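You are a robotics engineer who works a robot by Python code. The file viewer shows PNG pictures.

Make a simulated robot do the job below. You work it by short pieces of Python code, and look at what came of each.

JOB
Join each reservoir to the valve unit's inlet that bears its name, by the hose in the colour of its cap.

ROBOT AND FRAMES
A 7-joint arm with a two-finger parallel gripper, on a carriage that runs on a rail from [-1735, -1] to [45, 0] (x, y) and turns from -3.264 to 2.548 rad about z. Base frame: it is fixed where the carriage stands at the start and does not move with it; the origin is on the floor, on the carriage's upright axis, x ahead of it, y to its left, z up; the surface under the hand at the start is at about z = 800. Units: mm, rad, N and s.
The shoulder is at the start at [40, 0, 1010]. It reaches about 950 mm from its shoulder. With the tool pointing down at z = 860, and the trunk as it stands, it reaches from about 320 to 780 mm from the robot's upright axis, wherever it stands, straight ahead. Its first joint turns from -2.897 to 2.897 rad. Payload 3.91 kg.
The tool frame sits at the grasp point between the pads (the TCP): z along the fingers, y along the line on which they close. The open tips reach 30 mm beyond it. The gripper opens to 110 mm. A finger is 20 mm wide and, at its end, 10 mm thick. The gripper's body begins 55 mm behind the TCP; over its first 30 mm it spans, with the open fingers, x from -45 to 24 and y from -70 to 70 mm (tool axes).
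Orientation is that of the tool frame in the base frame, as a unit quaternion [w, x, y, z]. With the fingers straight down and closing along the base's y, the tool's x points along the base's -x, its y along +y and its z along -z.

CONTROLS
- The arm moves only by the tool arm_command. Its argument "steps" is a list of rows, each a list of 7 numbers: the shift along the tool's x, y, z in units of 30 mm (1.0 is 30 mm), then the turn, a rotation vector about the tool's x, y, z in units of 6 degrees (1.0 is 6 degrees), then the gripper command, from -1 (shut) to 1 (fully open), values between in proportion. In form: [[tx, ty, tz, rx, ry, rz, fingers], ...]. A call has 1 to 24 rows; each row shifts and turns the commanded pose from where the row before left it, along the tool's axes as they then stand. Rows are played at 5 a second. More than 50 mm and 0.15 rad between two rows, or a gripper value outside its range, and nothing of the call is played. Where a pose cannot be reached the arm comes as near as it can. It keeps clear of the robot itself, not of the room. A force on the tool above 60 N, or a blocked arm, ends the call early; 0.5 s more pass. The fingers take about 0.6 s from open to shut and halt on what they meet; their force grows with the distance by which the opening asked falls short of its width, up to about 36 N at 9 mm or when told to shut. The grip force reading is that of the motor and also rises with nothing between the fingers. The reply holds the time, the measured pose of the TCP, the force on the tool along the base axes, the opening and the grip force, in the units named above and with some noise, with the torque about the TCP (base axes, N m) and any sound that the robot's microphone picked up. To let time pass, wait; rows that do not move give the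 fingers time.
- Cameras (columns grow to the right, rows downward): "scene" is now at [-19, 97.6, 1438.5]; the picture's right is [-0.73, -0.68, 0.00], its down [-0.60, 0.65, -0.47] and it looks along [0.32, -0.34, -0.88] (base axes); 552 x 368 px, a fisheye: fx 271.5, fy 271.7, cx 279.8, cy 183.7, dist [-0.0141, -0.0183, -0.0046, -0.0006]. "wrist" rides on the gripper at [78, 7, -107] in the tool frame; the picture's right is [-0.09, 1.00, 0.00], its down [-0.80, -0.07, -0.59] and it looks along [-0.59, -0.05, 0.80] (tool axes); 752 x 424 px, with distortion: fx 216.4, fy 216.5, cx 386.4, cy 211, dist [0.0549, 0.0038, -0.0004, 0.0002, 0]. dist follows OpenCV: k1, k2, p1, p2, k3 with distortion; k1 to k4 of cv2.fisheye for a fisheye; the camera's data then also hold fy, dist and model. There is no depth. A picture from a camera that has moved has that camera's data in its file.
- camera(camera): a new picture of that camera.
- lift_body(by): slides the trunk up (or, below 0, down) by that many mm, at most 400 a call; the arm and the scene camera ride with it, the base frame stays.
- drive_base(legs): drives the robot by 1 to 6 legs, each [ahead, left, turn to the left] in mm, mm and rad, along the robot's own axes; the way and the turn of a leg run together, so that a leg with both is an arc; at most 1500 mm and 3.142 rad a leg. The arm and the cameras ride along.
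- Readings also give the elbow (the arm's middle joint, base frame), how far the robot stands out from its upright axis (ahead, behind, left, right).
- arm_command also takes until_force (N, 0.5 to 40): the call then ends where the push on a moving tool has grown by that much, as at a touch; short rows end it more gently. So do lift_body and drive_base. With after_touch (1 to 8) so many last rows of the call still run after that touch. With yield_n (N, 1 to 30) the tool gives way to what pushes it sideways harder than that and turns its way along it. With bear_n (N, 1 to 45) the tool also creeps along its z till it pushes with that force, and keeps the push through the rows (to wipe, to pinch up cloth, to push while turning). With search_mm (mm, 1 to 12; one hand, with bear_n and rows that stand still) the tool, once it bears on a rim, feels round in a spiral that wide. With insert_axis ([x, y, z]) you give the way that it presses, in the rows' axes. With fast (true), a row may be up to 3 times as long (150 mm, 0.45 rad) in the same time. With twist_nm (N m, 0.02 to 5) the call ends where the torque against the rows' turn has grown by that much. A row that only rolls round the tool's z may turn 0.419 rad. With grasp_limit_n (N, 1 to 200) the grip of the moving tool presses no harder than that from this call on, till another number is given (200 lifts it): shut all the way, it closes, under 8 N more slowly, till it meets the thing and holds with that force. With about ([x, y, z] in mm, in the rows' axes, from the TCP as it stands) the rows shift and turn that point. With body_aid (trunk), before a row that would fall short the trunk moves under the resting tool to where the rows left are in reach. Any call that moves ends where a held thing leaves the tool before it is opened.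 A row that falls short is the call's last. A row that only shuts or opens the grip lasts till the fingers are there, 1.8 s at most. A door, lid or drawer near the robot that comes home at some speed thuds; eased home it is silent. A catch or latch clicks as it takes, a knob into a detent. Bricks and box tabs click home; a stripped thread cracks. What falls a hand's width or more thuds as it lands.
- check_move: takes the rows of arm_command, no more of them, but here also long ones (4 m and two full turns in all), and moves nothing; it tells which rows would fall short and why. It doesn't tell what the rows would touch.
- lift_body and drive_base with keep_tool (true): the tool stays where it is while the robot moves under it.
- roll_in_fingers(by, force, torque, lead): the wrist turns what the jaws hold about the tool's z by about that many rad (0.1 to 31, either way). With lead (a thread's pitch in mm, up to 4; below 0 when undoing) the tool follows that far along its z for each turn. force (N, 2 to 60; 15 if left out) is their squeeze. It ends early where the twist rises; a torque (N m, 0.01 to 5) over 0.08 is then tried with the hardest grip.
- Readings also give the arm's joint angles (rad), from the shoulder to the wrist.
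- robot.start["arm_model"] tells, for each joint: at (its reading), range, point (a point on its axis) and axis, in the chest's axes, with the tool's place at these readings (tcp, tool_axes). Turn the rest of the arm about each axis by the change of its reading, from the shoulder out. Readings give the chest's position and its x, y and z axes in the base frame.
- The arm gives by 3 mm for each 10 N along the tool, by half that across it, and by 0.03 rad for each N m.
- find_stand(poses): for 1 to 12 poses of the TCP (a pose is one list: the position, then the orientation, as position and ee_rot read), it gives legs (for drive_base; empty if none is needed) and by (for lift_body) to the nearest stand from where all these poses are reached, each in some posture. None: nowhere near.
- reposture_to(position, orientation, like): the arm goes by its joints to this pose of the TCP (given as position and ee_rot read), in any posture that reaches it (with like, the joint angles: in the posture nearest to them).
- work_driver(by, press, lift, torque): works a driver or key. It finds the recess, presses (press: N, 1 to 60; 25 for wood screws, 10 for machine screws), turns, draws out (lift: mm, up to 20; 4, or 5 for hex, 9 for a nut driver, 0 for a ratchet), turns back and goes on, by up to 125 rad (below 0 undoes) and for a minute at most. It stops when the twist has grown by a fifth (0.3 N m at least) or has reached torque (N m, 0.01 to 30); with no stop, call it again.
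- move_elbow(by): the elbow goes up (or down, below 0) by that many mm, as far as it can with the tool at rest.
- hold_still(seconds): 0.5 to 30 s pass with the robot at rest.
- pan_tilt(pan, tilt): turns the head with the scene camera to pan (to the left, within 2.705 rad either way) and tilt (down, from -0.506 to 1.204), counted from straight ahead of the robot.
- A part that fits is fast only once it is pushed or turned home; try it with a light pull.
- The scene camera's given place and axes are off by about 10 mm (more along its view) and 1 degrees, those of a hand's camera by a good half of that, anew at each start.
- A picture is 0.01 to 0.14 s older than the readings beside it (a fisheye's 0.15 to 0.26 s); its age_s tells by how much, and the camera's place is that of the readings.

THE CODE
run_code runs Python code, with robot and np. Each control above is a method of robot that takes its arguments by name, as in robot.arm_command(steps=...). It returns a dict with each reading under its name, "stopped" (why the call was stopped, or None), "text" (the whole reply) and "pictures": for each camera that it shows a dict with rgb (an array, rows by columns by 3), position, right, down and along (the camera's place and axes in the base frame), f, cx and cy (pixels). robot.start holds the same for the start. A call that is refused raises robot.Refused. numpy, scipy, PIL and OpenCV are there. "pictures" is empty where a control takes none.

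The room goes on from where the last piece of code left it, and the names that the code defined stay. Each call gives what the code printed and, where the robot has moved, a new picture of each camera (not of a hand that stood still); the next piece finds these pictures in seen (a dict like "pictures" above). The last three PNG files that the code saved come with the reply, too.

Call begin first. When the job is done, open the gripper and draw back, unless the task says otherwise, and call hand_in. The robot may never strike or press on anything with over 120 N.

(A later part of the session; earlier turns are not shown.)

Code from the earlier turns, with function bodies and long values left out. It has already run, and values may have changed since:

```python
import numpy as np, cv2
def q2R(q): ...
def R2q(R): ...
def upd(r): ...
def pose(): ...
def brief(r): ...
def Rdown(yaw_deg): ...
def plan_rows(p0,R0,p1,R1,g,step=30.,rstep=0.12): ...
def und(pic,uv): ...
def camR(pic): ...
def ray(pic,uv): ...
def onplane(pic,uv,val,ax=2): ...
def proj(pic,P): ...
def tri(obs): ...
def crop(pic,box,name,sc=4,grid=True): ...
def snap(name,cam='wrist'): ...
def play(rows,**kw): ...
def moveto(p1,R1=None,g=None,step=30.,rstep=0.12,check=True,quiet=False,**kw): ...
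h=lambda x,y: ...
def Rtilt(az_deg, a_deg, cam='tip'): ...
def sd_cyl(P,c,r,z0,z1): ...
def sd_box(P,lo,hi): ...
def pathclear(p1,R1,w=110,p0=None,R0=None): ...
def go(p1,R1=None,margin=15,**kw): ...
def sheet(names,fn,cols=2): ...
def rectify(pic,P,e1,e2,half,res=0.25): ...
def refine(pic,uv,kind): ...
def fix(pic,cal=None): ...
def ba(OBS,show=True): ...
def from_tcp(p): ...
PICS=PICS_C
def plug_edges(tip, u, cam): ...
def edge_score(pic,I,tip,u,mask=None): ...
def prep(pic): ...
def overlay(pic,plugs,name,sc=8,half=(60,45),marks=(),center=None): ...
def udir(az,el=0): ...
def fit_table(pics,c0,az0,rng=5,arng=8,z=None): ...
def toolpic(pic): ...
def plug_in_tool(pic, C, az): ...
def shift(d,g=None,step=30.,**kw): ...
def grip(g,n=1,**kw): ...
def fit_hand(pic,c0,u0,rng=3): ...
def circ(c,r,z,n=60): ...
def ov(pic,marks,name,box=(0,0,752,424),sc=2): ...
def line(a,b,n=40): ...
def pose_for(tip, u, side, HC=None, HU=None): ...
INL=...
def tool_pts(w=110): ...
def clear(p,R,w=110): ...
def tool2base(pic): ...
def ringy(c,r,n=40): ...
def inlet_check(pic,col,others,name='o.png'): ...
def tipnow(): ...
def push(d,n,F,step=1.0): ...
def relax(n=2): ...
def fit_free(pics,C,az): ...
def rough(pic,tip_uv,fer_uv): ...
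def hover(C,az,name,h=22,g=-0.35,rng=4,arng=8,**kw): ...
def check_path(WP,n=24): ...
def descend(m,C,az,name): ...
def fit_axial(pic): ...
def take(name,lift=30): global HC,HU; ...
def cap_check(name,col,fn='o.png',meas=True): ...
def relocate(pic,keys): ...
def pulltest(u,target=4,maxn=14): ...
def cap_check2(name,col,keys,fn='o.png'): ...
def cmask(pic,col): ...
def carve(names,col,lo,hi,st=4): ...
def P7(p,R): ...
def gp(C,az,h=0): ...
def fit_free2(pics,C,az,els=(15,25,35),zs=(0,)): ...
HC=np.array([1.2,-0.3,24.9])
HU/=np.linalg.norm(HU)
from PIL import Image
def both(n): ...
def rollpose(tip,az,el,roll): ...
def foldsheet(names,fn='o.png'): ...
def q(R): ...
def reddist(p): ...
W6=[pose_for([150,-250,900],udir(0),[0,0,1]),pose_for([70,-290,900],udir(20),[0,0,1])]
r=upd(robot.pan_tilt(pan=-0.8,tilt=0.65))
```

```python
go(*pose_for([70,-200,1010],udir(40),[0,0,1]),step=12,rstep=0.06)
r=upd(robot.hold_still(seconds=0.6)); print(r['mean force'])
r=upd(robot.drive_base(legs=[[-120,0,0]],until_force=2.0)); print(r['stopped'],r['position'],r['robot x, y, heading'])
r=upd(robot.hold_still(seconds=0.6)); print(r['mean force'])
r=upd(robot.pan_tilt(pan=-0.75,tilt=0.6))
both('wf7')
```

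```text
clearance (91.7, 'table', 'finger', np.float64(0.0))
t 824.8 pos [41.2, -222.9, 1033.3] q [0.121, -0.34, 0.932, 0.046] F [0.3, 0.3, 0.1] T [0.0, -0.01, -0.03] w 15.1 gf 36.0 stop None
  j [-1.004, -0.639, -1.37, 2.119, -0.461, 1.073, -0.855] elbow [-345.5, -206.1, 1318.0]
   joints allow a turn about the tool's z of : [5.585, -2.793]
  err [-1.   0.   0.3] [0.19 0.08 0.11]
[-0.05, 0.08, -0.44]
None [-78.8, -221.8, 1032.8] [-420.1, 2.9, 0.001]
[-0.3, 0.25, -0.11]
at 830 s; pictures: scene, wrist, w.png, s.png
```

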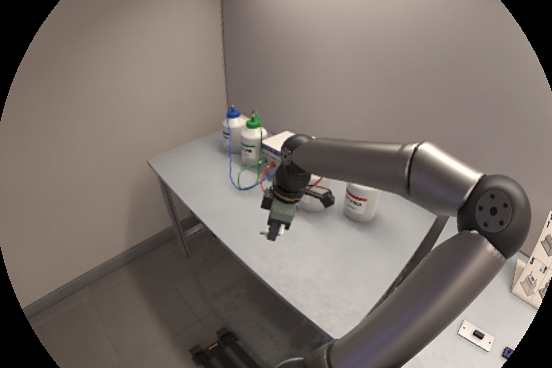

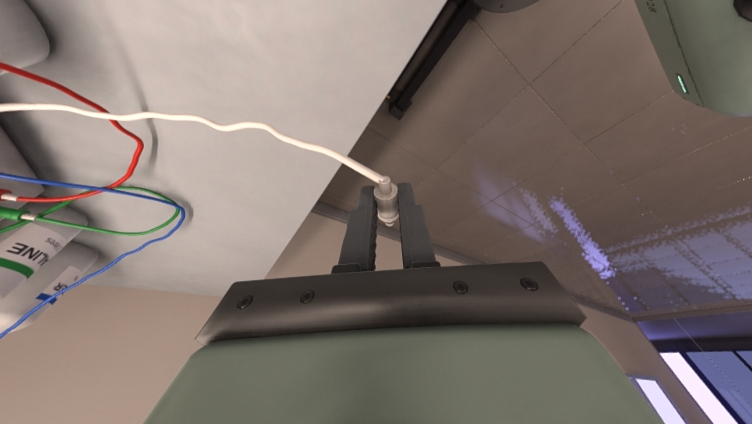

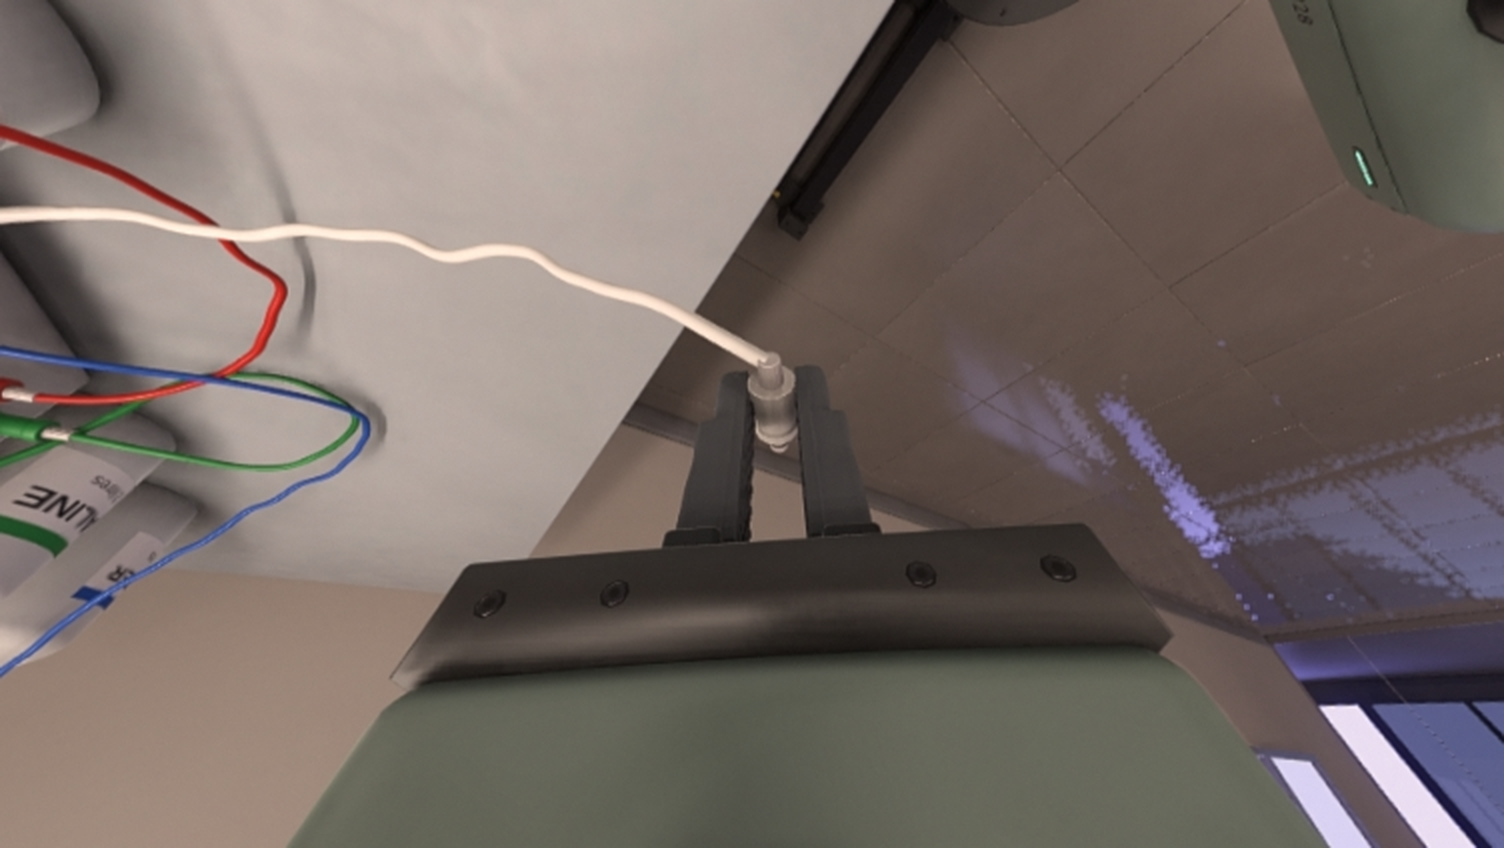

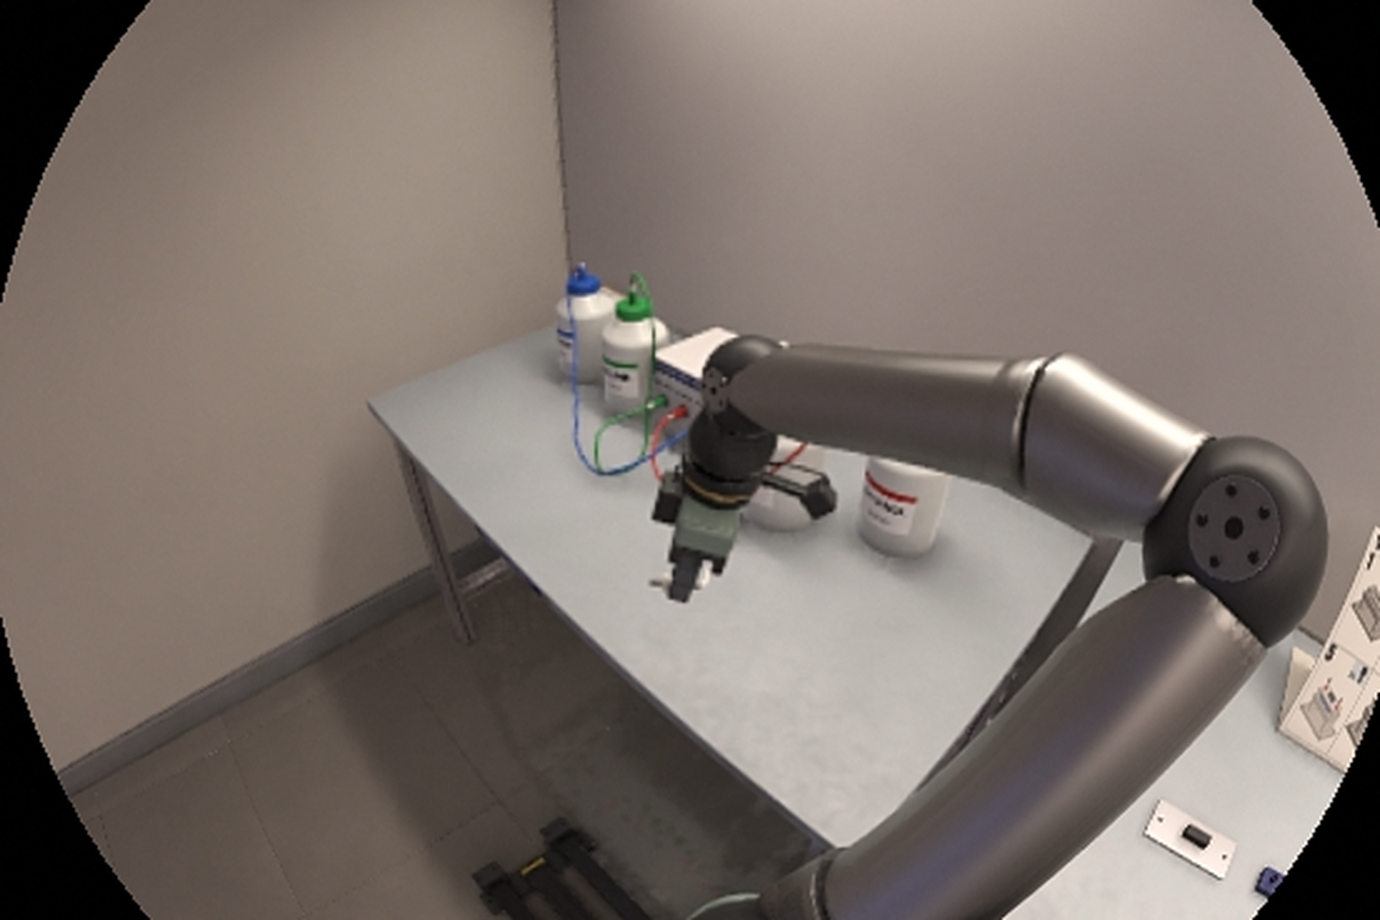

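```python
r=upd(robot.drive_base(legs=[[-110,0,0]],until_force=2.0)); print(r['stopped'],r['position'],r['robot x, y, heading'])
r=upd(robot.hold_still(seconds=1.0)); print(r['mean force'])
p,R=pose(); fer=p+R@(HC-22*HU); print(fer)
u=udir(115,-45)
W7=[pose_for(fer+50*udir(80,-20),udir(80,-20),[0,0,1]),pose_for(fer+50*u,u,[0,0,1])]
print(check_path(W7))
```

```text
None [-187.4, -222.7, 1033.3] [-523.7, -3.2, 0.003]
[-0.07, -0.12, -0.11]
[-198.19774907 -231.91704193 1010.35226363]
every row is in reach
at 834 s; pictures: scene, wrist
```

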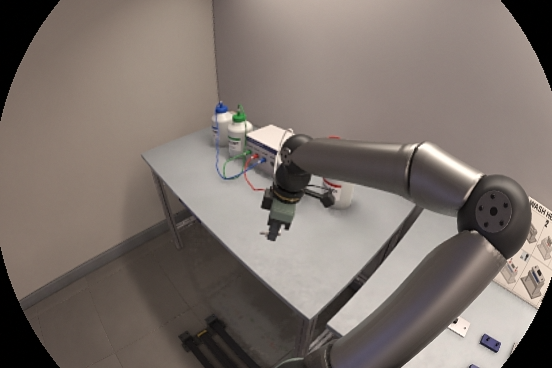

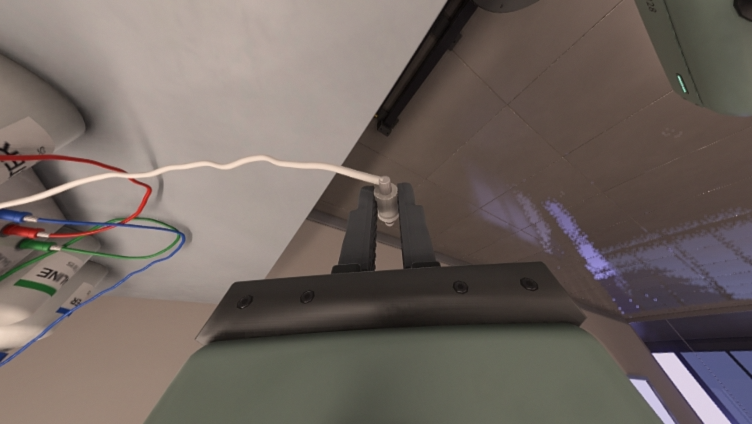

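```python
u=udir(-25,25)
W7=[pose_for(fer+50*u,u,[0,0,1])]
print(check_path(W7))
go(*W7[0],step=12,rstep=0.07)
both('wf8')
```

```text
every row is in reach
clearance (201.4, 'table', 'finger', np.float64(0.0))
t 838.4 pos [-196.1, -233.5, 1036.8] q [0.33, 0.202, 0.919, -0.075] F [0.6, 0.1, -0.6] T [0.0, -0.01, -0.01] w 15.1 gf 35.8 stop None
  j [0.003, -0.339, -0.663, 2.485, -0.124, 0.253, -0.173] elbow [-584.9, -23.9, 1378.4]
   joints allow a turn about the tool's z of : [4.189, -0.524]
  err [-0.7 -0.6 -0.3] [-0.14  0.33  0.11]
at 838 s; pictures: scene, wrist, w.png, s.png
```

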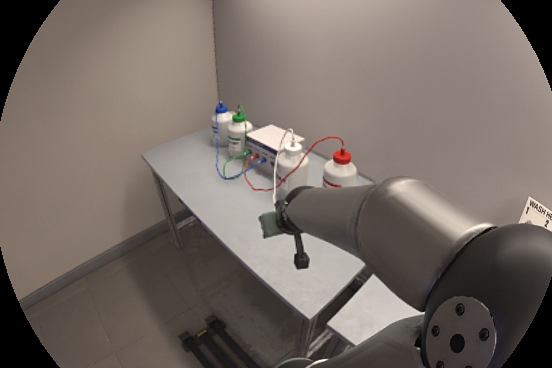

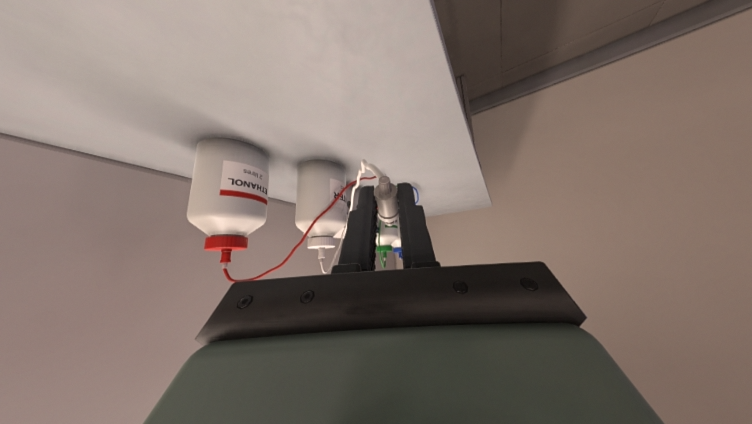

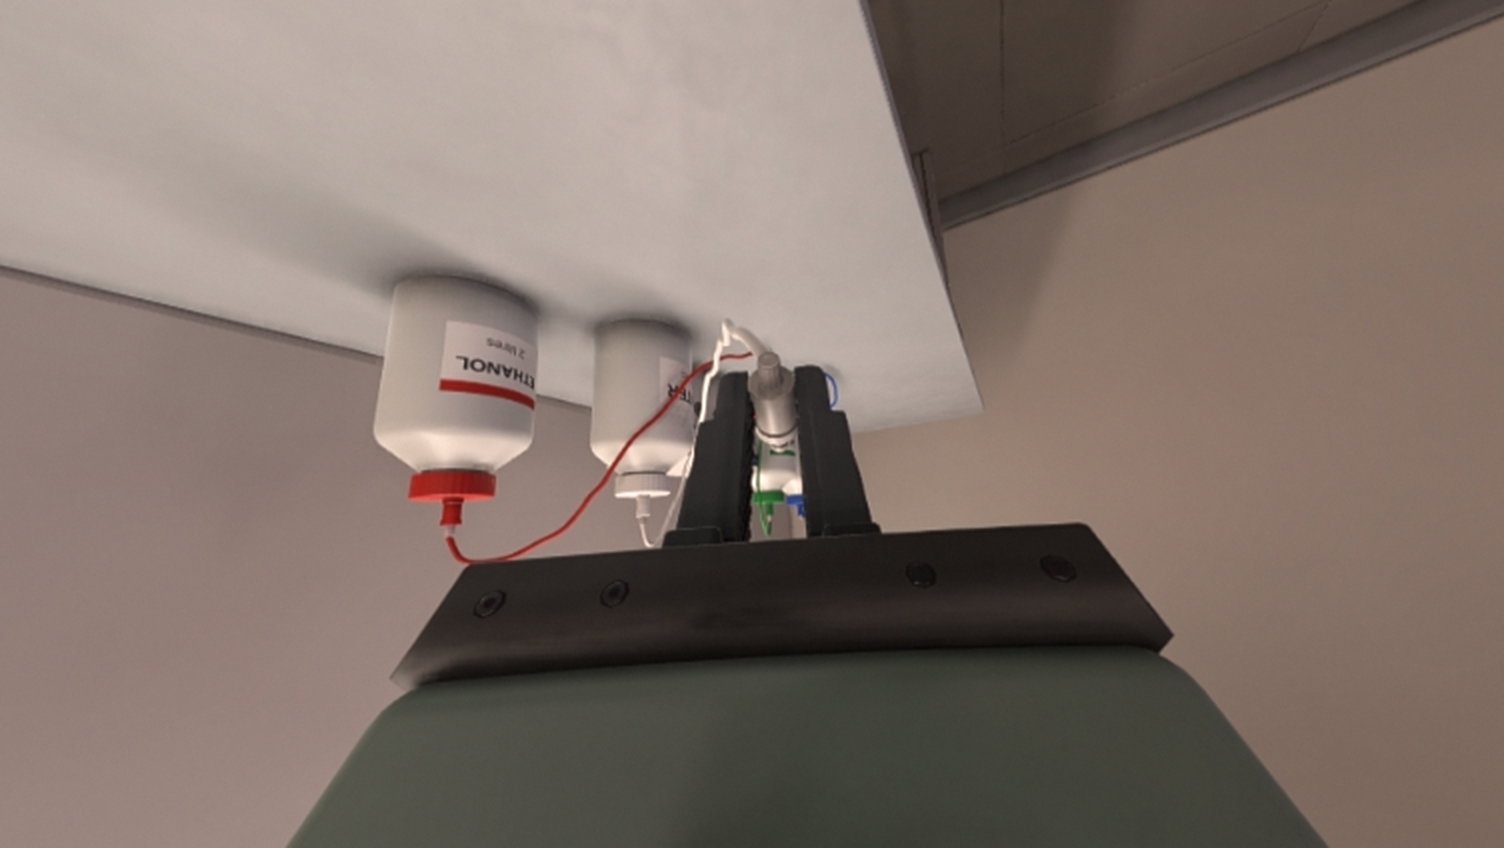

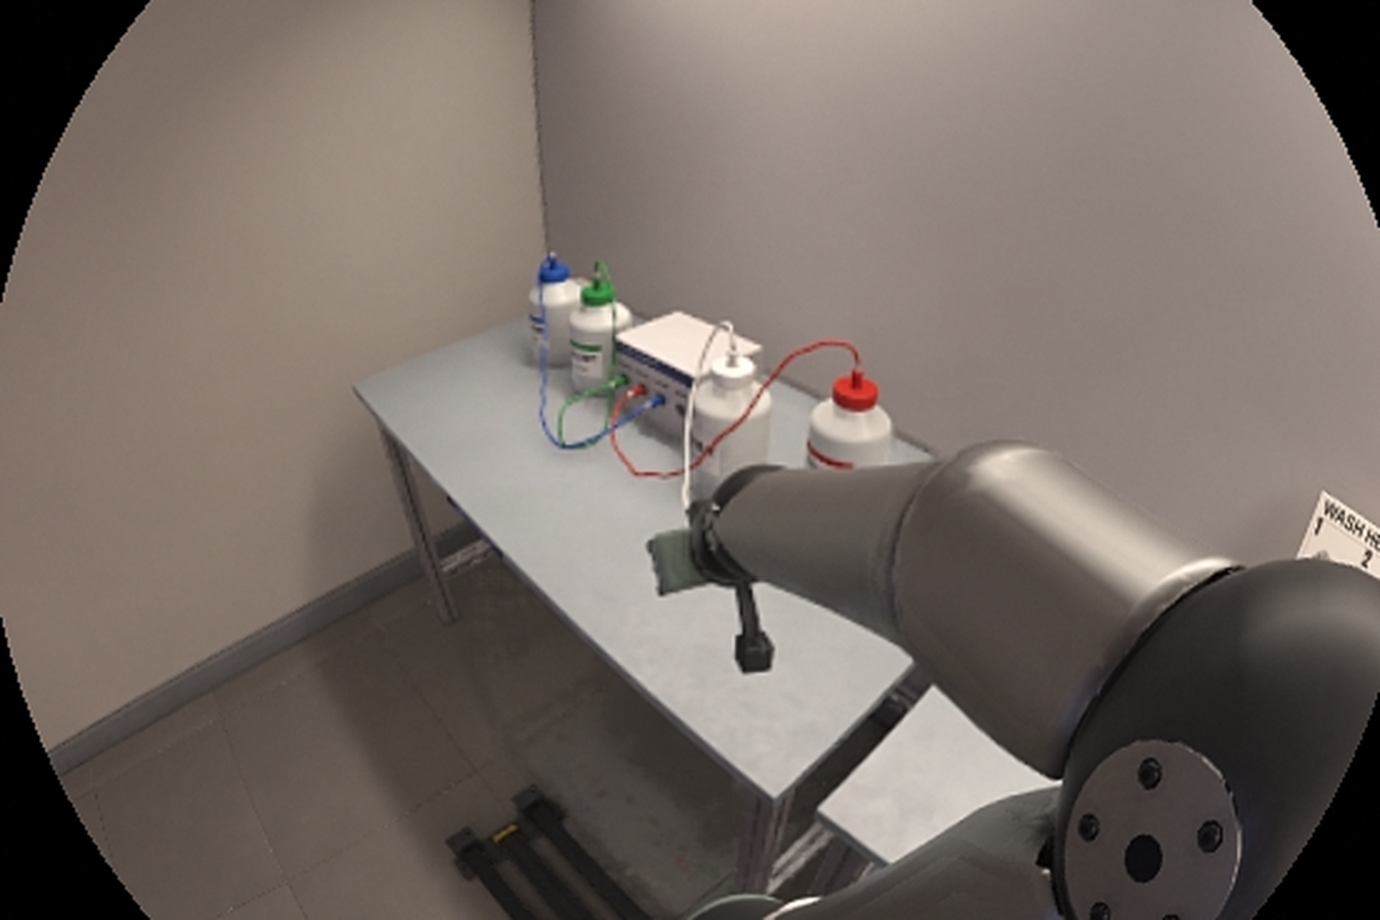

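```python
r=upd(robot.drive_base(legs=[[-90,0,0]],until_force=1.5)); print(r['stopped'],r['position'],r['robot x, y, heading'])
r=upd(robot.hold_still(seconds=1.5)); print(r['mean force'])
both('wf9')
crop(PICS['w_wf9'],(270,130,430,290),'o.png',6)
```

```text
None [-284.4, -234.6, 1036.9] [-613.2, -2.9, -0.003]
[0.2, -0.04, -0.48]
at 843 s; pictures: scene, wrist, w.png, s.png, o.png
```

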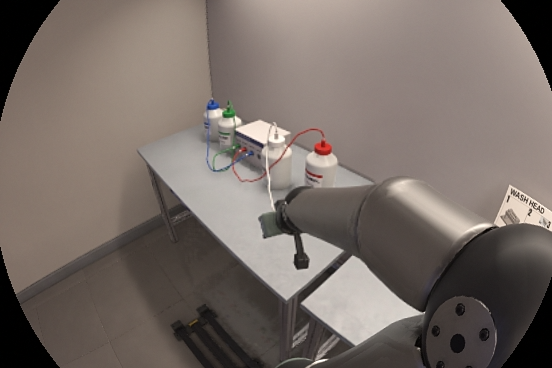

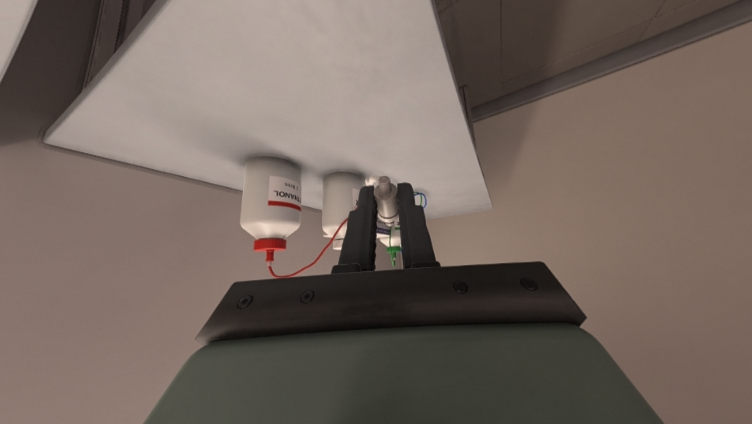

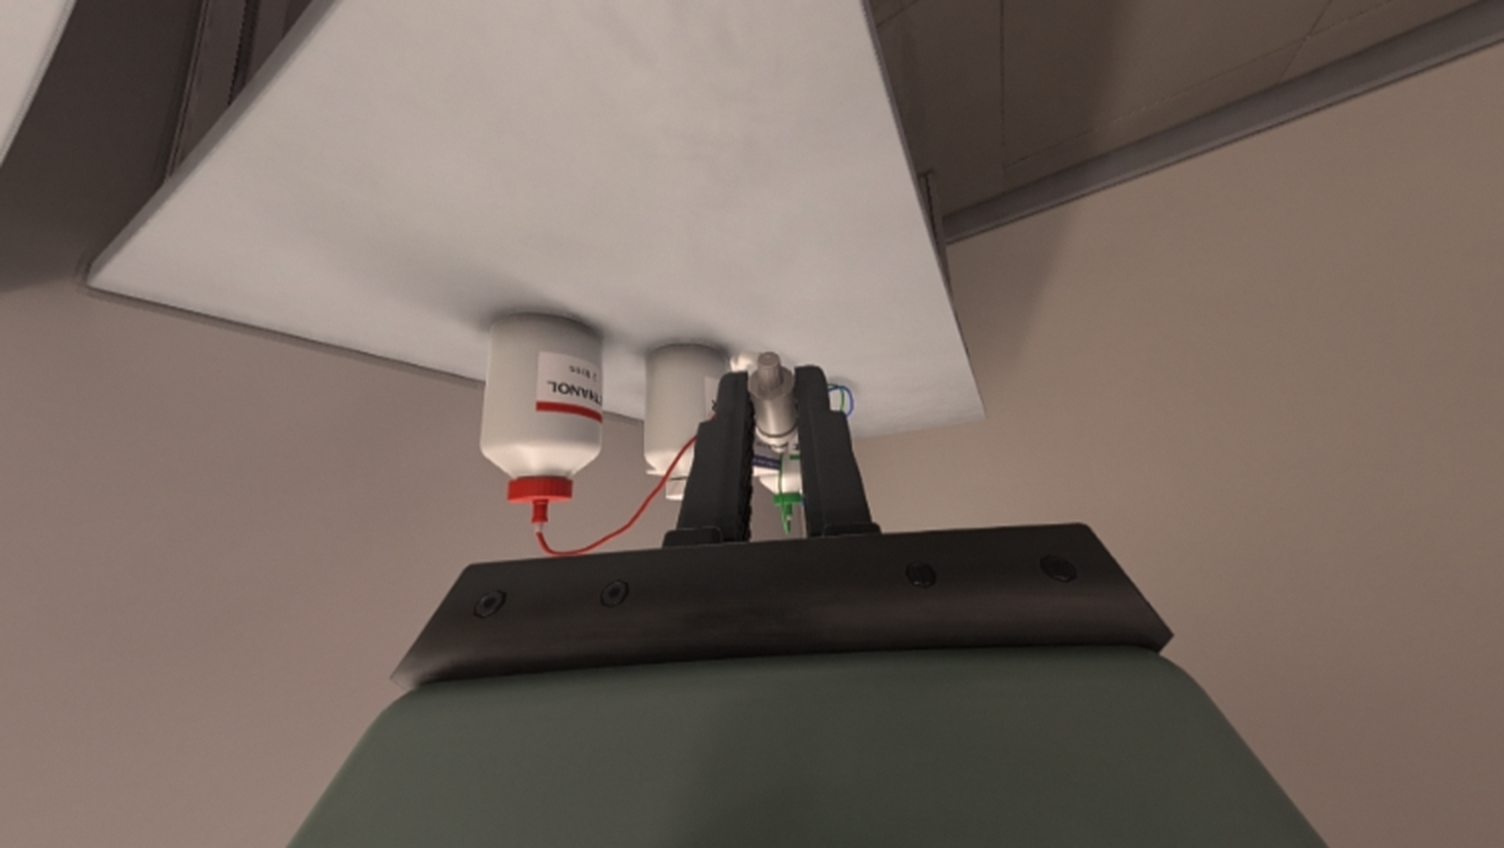

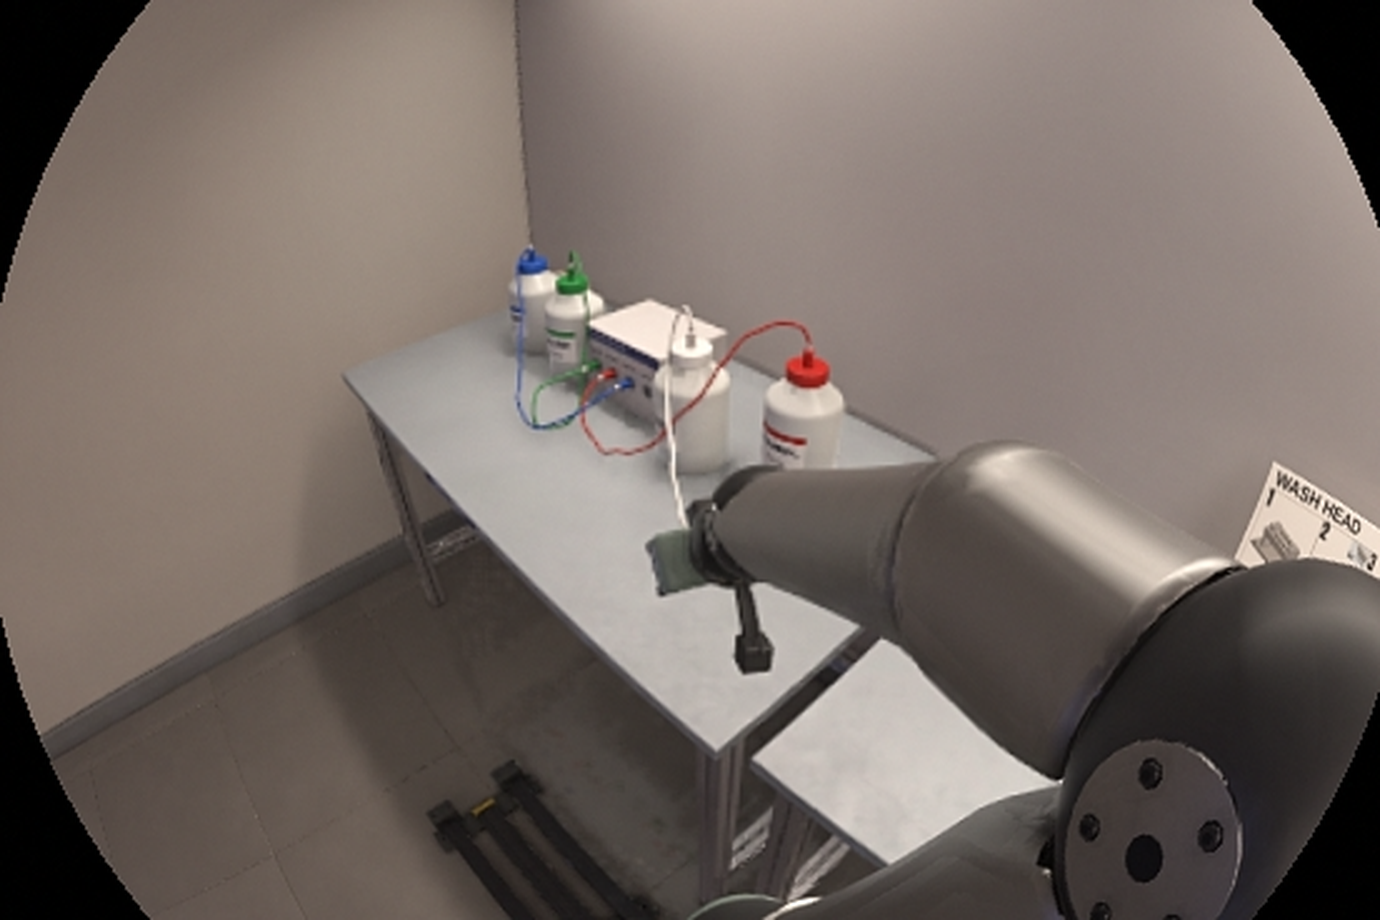

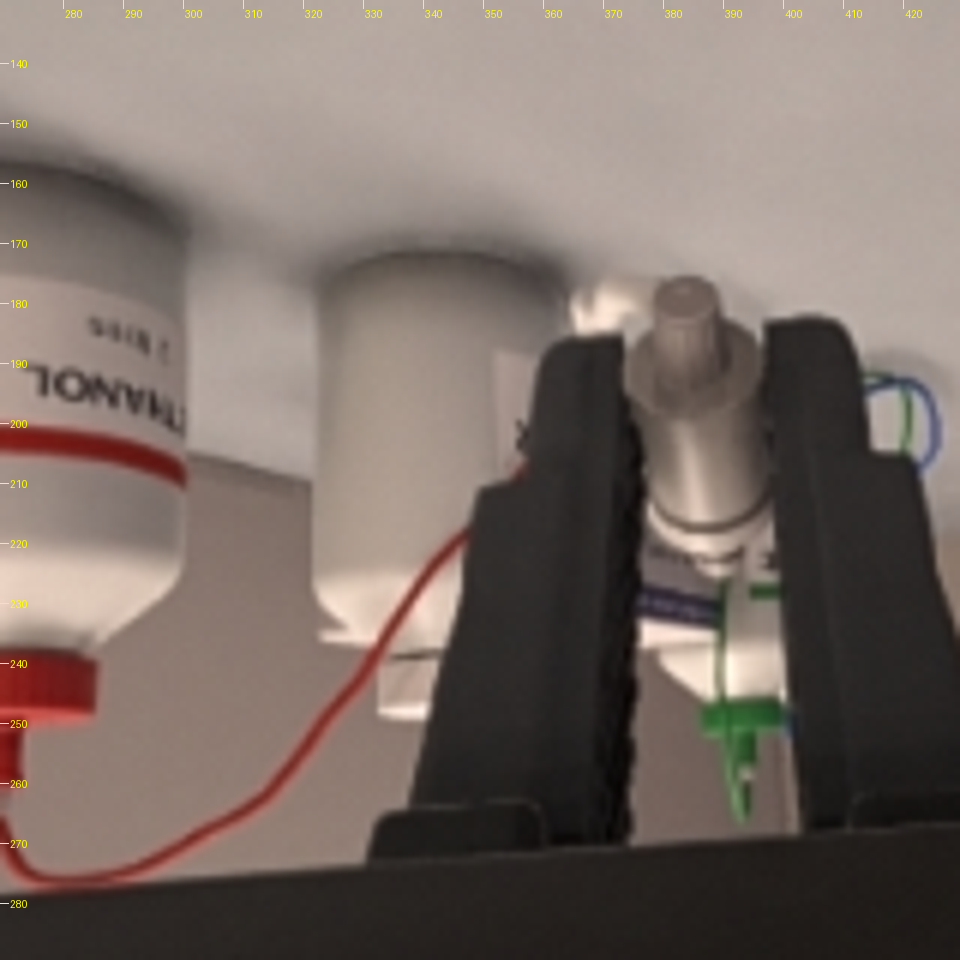

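```python
p,R=pose(); fer=p+R@(HC-22*HU); u=udir(20,0)
go(*pose_for(fer+50*u,u,[0,0,1]),step=12,rstep=0.07,quiet=True)
r=upd(robot.drive_base(legs=[[110,0,0]])); print(r['stopped'],r['position'],r['robot x, y, heading'])
p,R=pose(); fer=p+R@(HC-22*HU)
go(*pose_for(np.array([fer[0]+20,-290,832])+50*u,u,[0,0,1]),step=12,rstep=0.07)
r=upd(robot.drive_base(legs=[[150,0,0]])); print(r['stopped'],r['position'],r['robot x, y, heading'],r['joint angles'],r['elbow'])
both('wg1')
```

```text
None [-165.1, -226.9, 1033.2] [-503.7, -3.5, -0.002]
clearance (23.1, 'table', 'finger', np.float64(1.0))
t 851.5 pos [-146.0, -284.9, 852.8] q [0.126, -0.171, 0.977, 0.023] F [-0.5, -0.1, -0.4] T [0.01, -0.04, -0.02] w 15.1 gf 36.0 stop None
  j [-1.576, -0.588, -2.267, 2.182, -0.45, 0.49, -0.764] elbow [-438.1, -230.1, 1309.8]
   joints allow a turn about the tool's z of : [4.014, -2.793]
  err [-0.8  0.  -2.2] [ 0.07  0.12 -0.13]
None [3.6, -284.0, 853.4] [-356.3, -3.0, -0.004] [-1.576, -0.588, -2.267, 2.182, -0.45, 0.49, -0.764] [-288.6, -232.9, 1311.2]
at 854 s; pictures: scene, wrist, w.png, s.png
```

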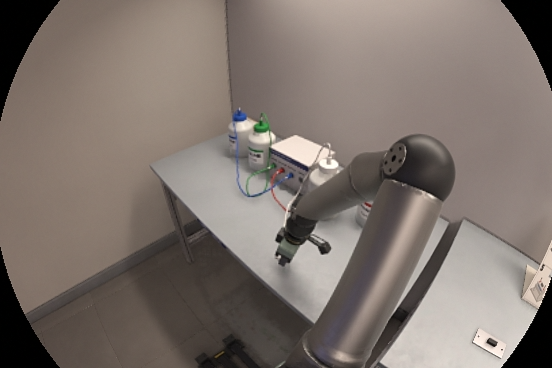

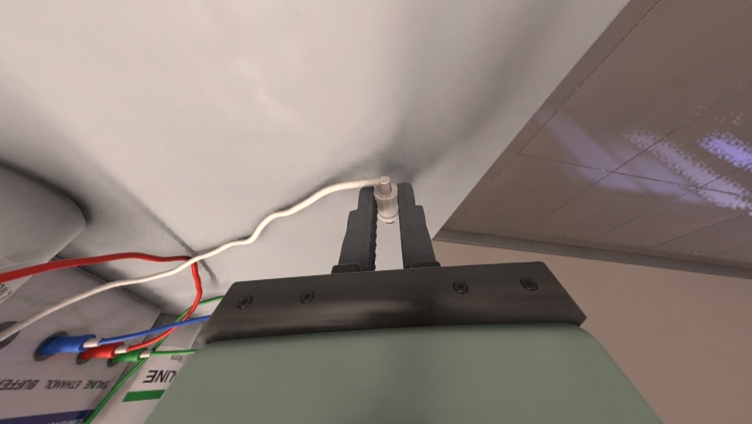

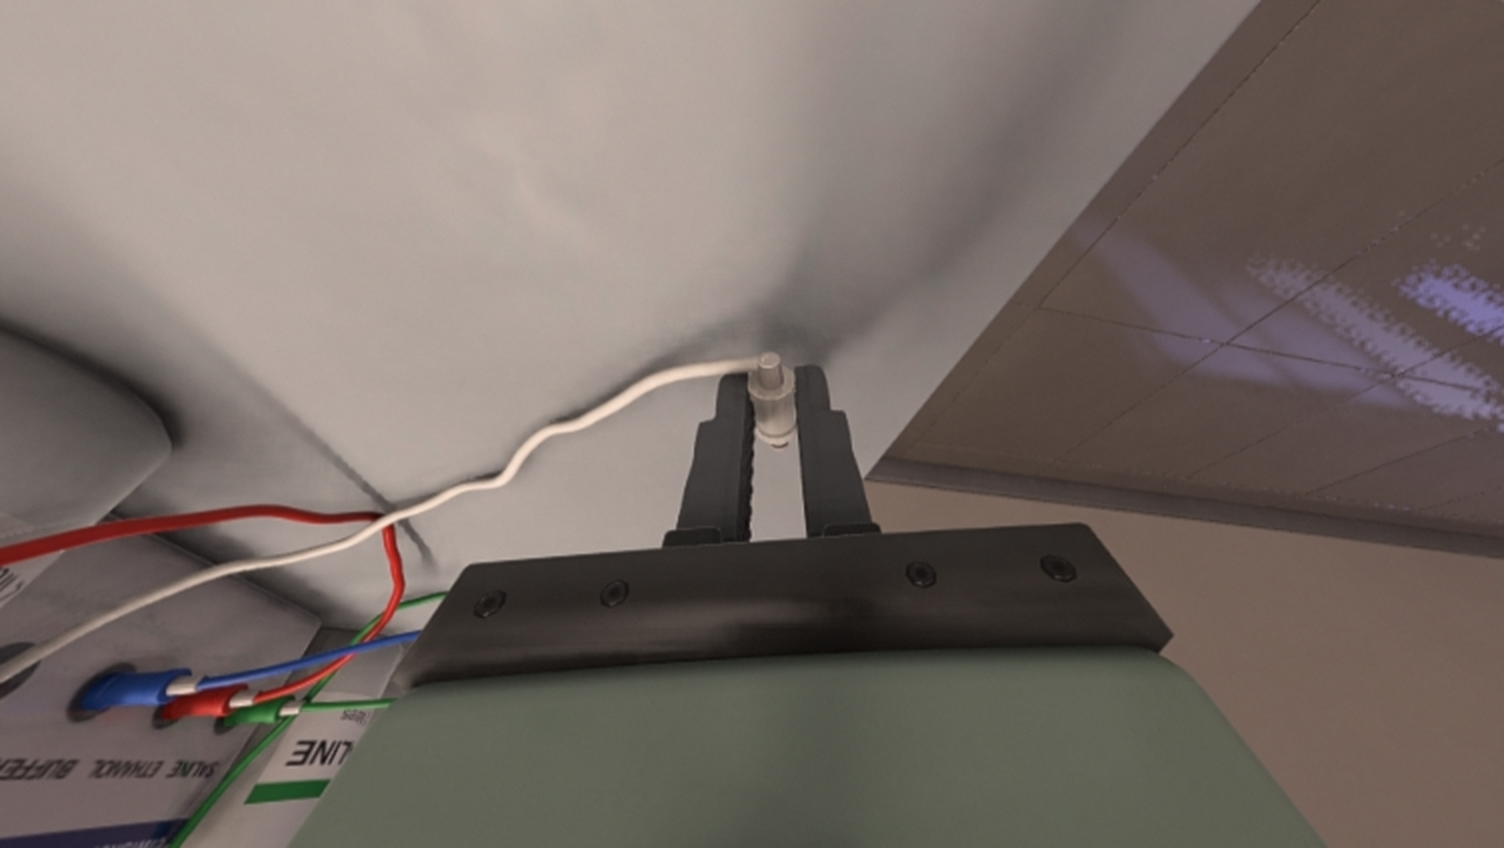

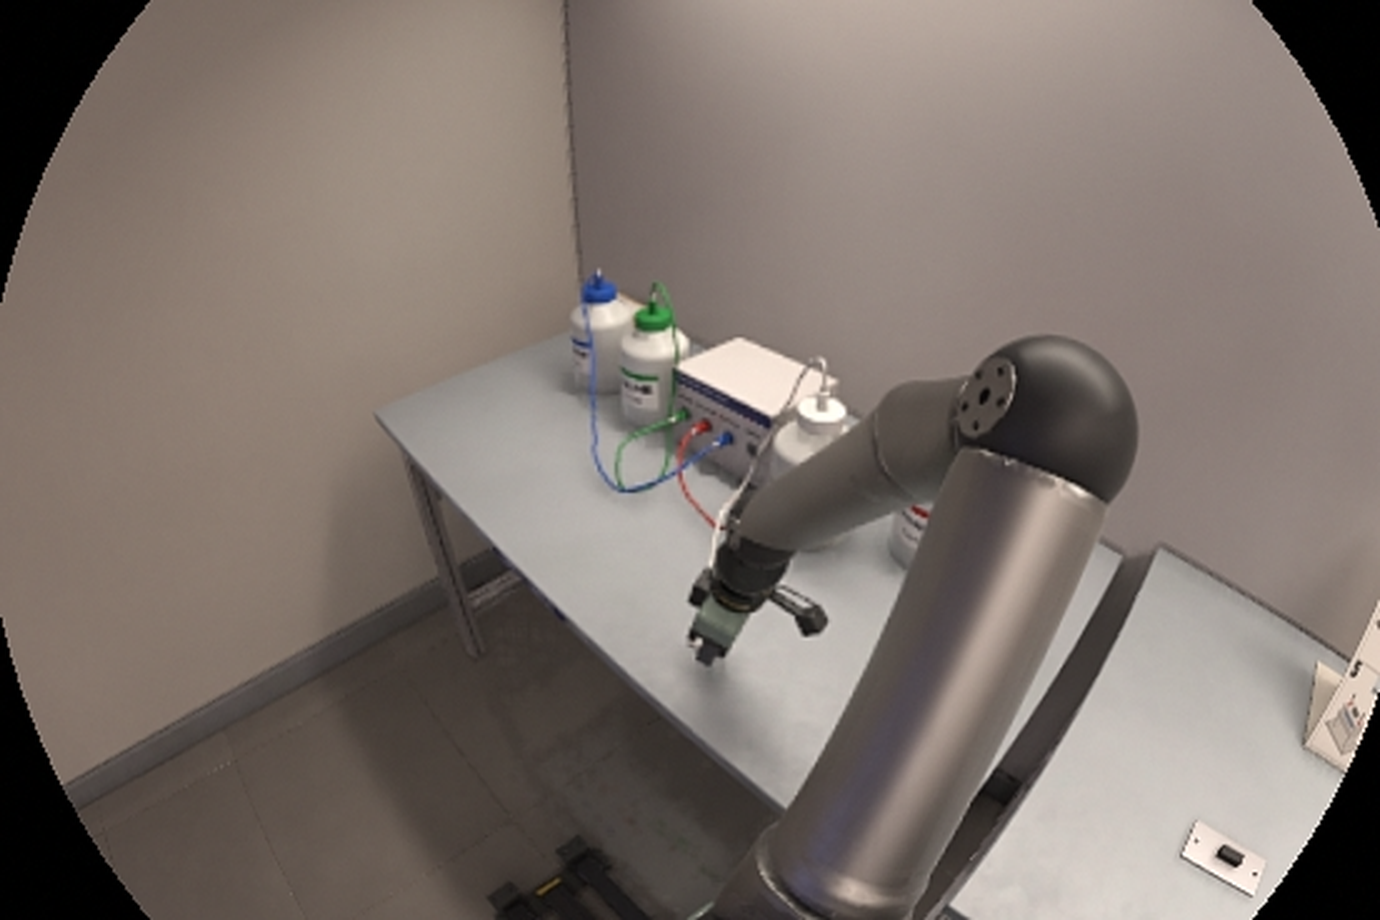

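```python
r=upd(robot.drive_base(legs=[[190,0,0]])); print(r['stopped'],r['position'],r['robot x, y, heading'],r['joint angles'],r['elbow'])
def ferpose(f,az,el=0):
    u=udir(az,el); return pose_for(np.array(f,float)+50*u,u,[0,0,1])
W8=[ferpose([260,-300,832],-5),ferpose([285,-345,850],-35),ferpose([260,-410,880],-70),pose_for(INL['white']+[10,80,20],udir(-90),[0,0,1]),pose_for(INL['white']+[0,-14,0],udir(-90),[0,0,1])]
print(check_path(W8,n=20))
for w in W8[:2]: r=go(*w,step=10,rstep=0.06)
both('wg2')
```

```text
None [193.0, -283.9, 853.6] [-166.7, 1.4, -0.004] [-1.576, -0.588, -2.267, 2.182, -0.45, 0.49, -0.764] [-100.8, -231.8, 1312.1]
every row is in reach
clearance (21.7, 'table', 'finger', np.float64(0.0))
t 858.7 pos [274.5, -300.8, 855.3] q [0.13, 0.041, 0.991, -0.006] F [-0.1, 0.4, -0.4] T [0.02, -0.02, 0.02] w 15.1 gf 36.4 stop None
  j [-1.82, -0.649, -2.36, 2.011, -0.642, 0.497, -0.072] elbow [-43.1, -234.6, 1296.7]
   joints allow a turn about the tool's z of : [3.316, -3.316]
  err [0.5 0.1 0.3] [-0.08 -0.14  0.25]
clearance (23.4, 'table', 'finger', np.float64(0.0))
t 860.8 pos [295.5, -352.2, 872.5] q [0.122, 0.298, 0.946, -0.04] F [-0.6, 0.0, -0.2] T [0.0, 0.0, 0.02] w 15.1 gf 36.5 stop None
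  j [-1.84, -0.702, -2.34, 1.857, -0.836, 0.644, 0.567] elbow [-33.6, -247.3, 1280.2]
   joints allow a turn about the tool's z of : [2.618, -3.84]
  err [-1.1  0.6 -0.5] [-0.11  0.14  0.01]
at 861 s; pictures: scene, wrist, w.png, s.png
```

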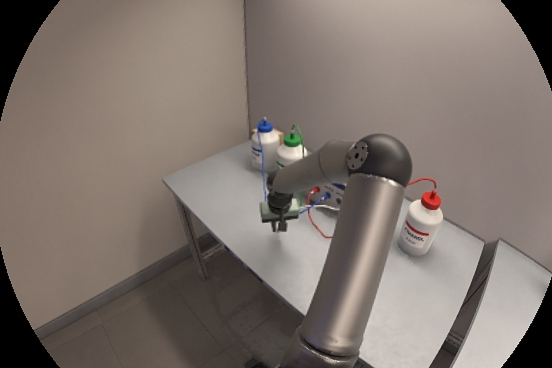

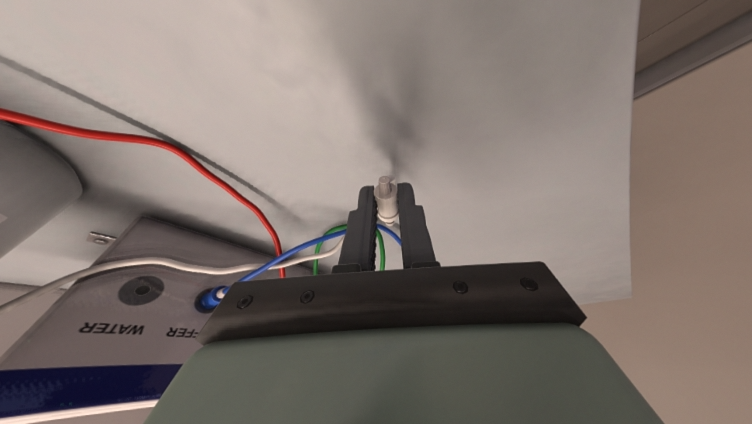

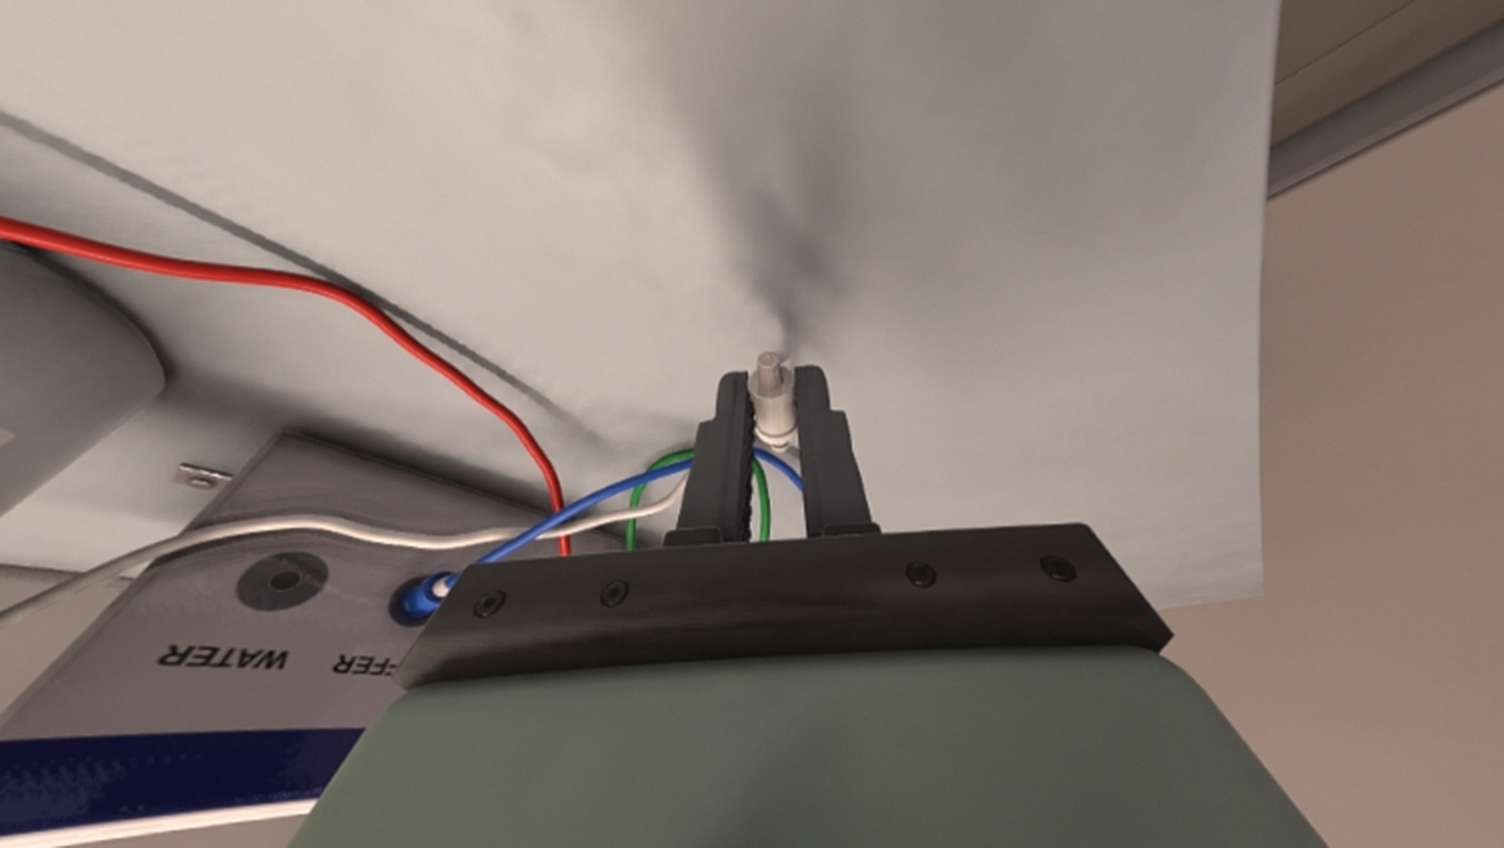

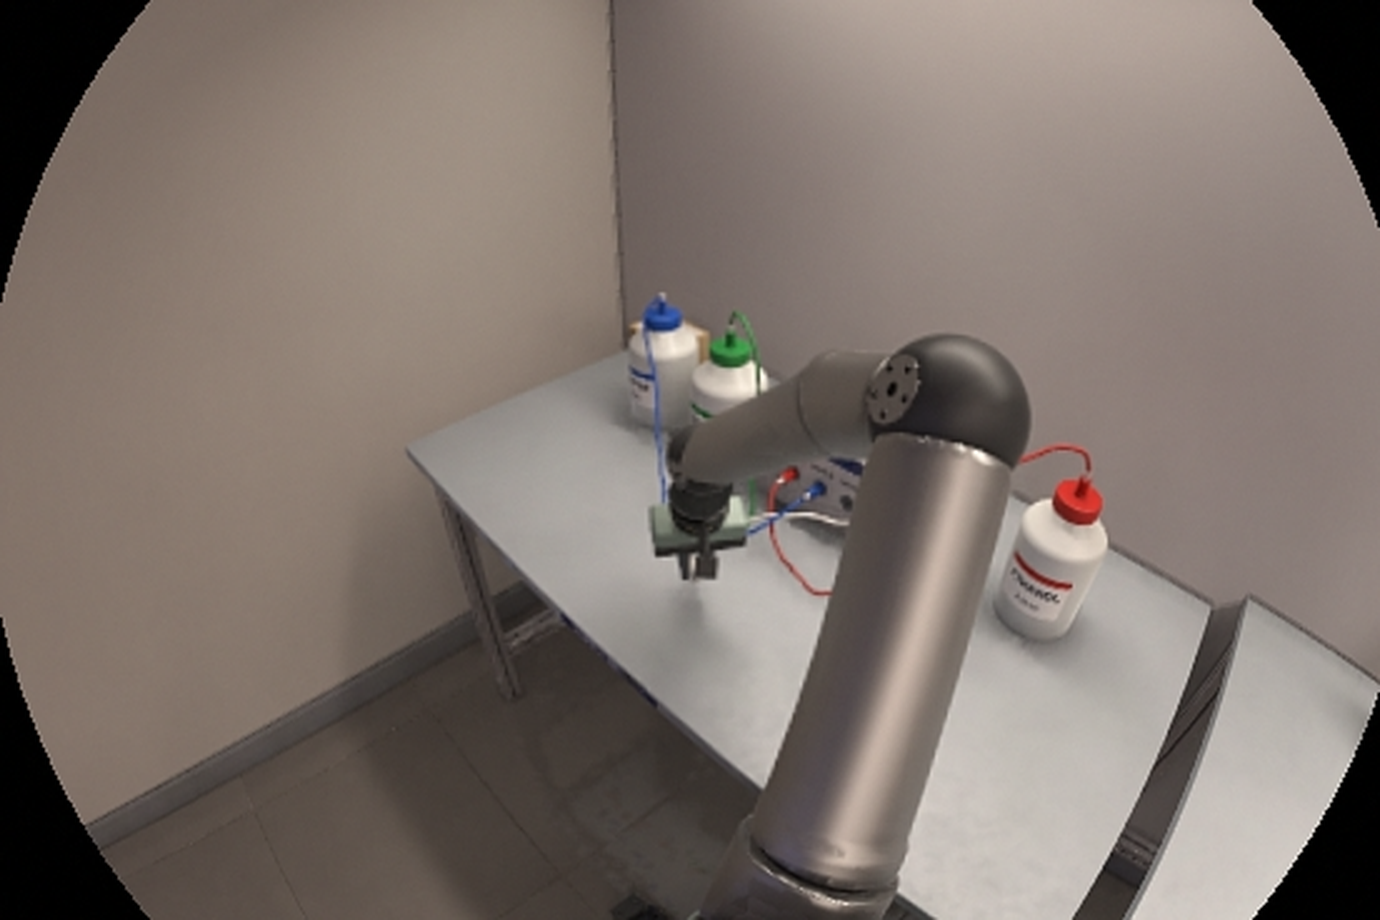

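```python
W9=[ferpose([270,-250,850],10),ferpose([290,-170,880],35)]
print(check_path(W9))
for w in W9: r=go(*w,step=8,rstep=0.06,until_force=2.5)
both('wg3')
```

```text
every row is in reach
clearance (40.6, 'table', 'finger', np.float64(0.0))
t 865.5 pos [282.9, -248.2, 872.3] q [0.126, -0.082, 0.989, 0.011] F [0.0, 0.3, -0.1] T [0.01, -0.02, -0.01] w 15.1 gf 35.8 stop None
  j [-1.641, -0.803, -1.981, 2.056, -0.948, 0.7, 0.017] elbow [-78.7, -282.2, 1262.6]
   joints allow a turn about the tool's z of : [3.491, -3.142]
  err [-0.8 -0.9 -0.7] [ 0.02  0.28 -0.51]
clearance (40.4, 'table', 'finger', np.float64(0.0))
t 869.7 pos [299.8, -160.9, 904.0] q [0.126, -0.298, 0.945, 0.037] F [0.5, -0.1, 0.0] T [-0.03, -0.01, -0.04] w 15.2 gf 35.6 stop None
  j [-1.688, -0.853, -1.796, 2.075, -0.906, 0.831, -0.271] elbow [-58.3, -282.7, 1251.7]
   joints allow a turn about the tool's z of : [4.014, -2.967]
  err [-1.5  0.8  1. ] [-0.07 -0.41 -0.03]
at 870 s; pictures: scene, wrist, w.png, s.png
```

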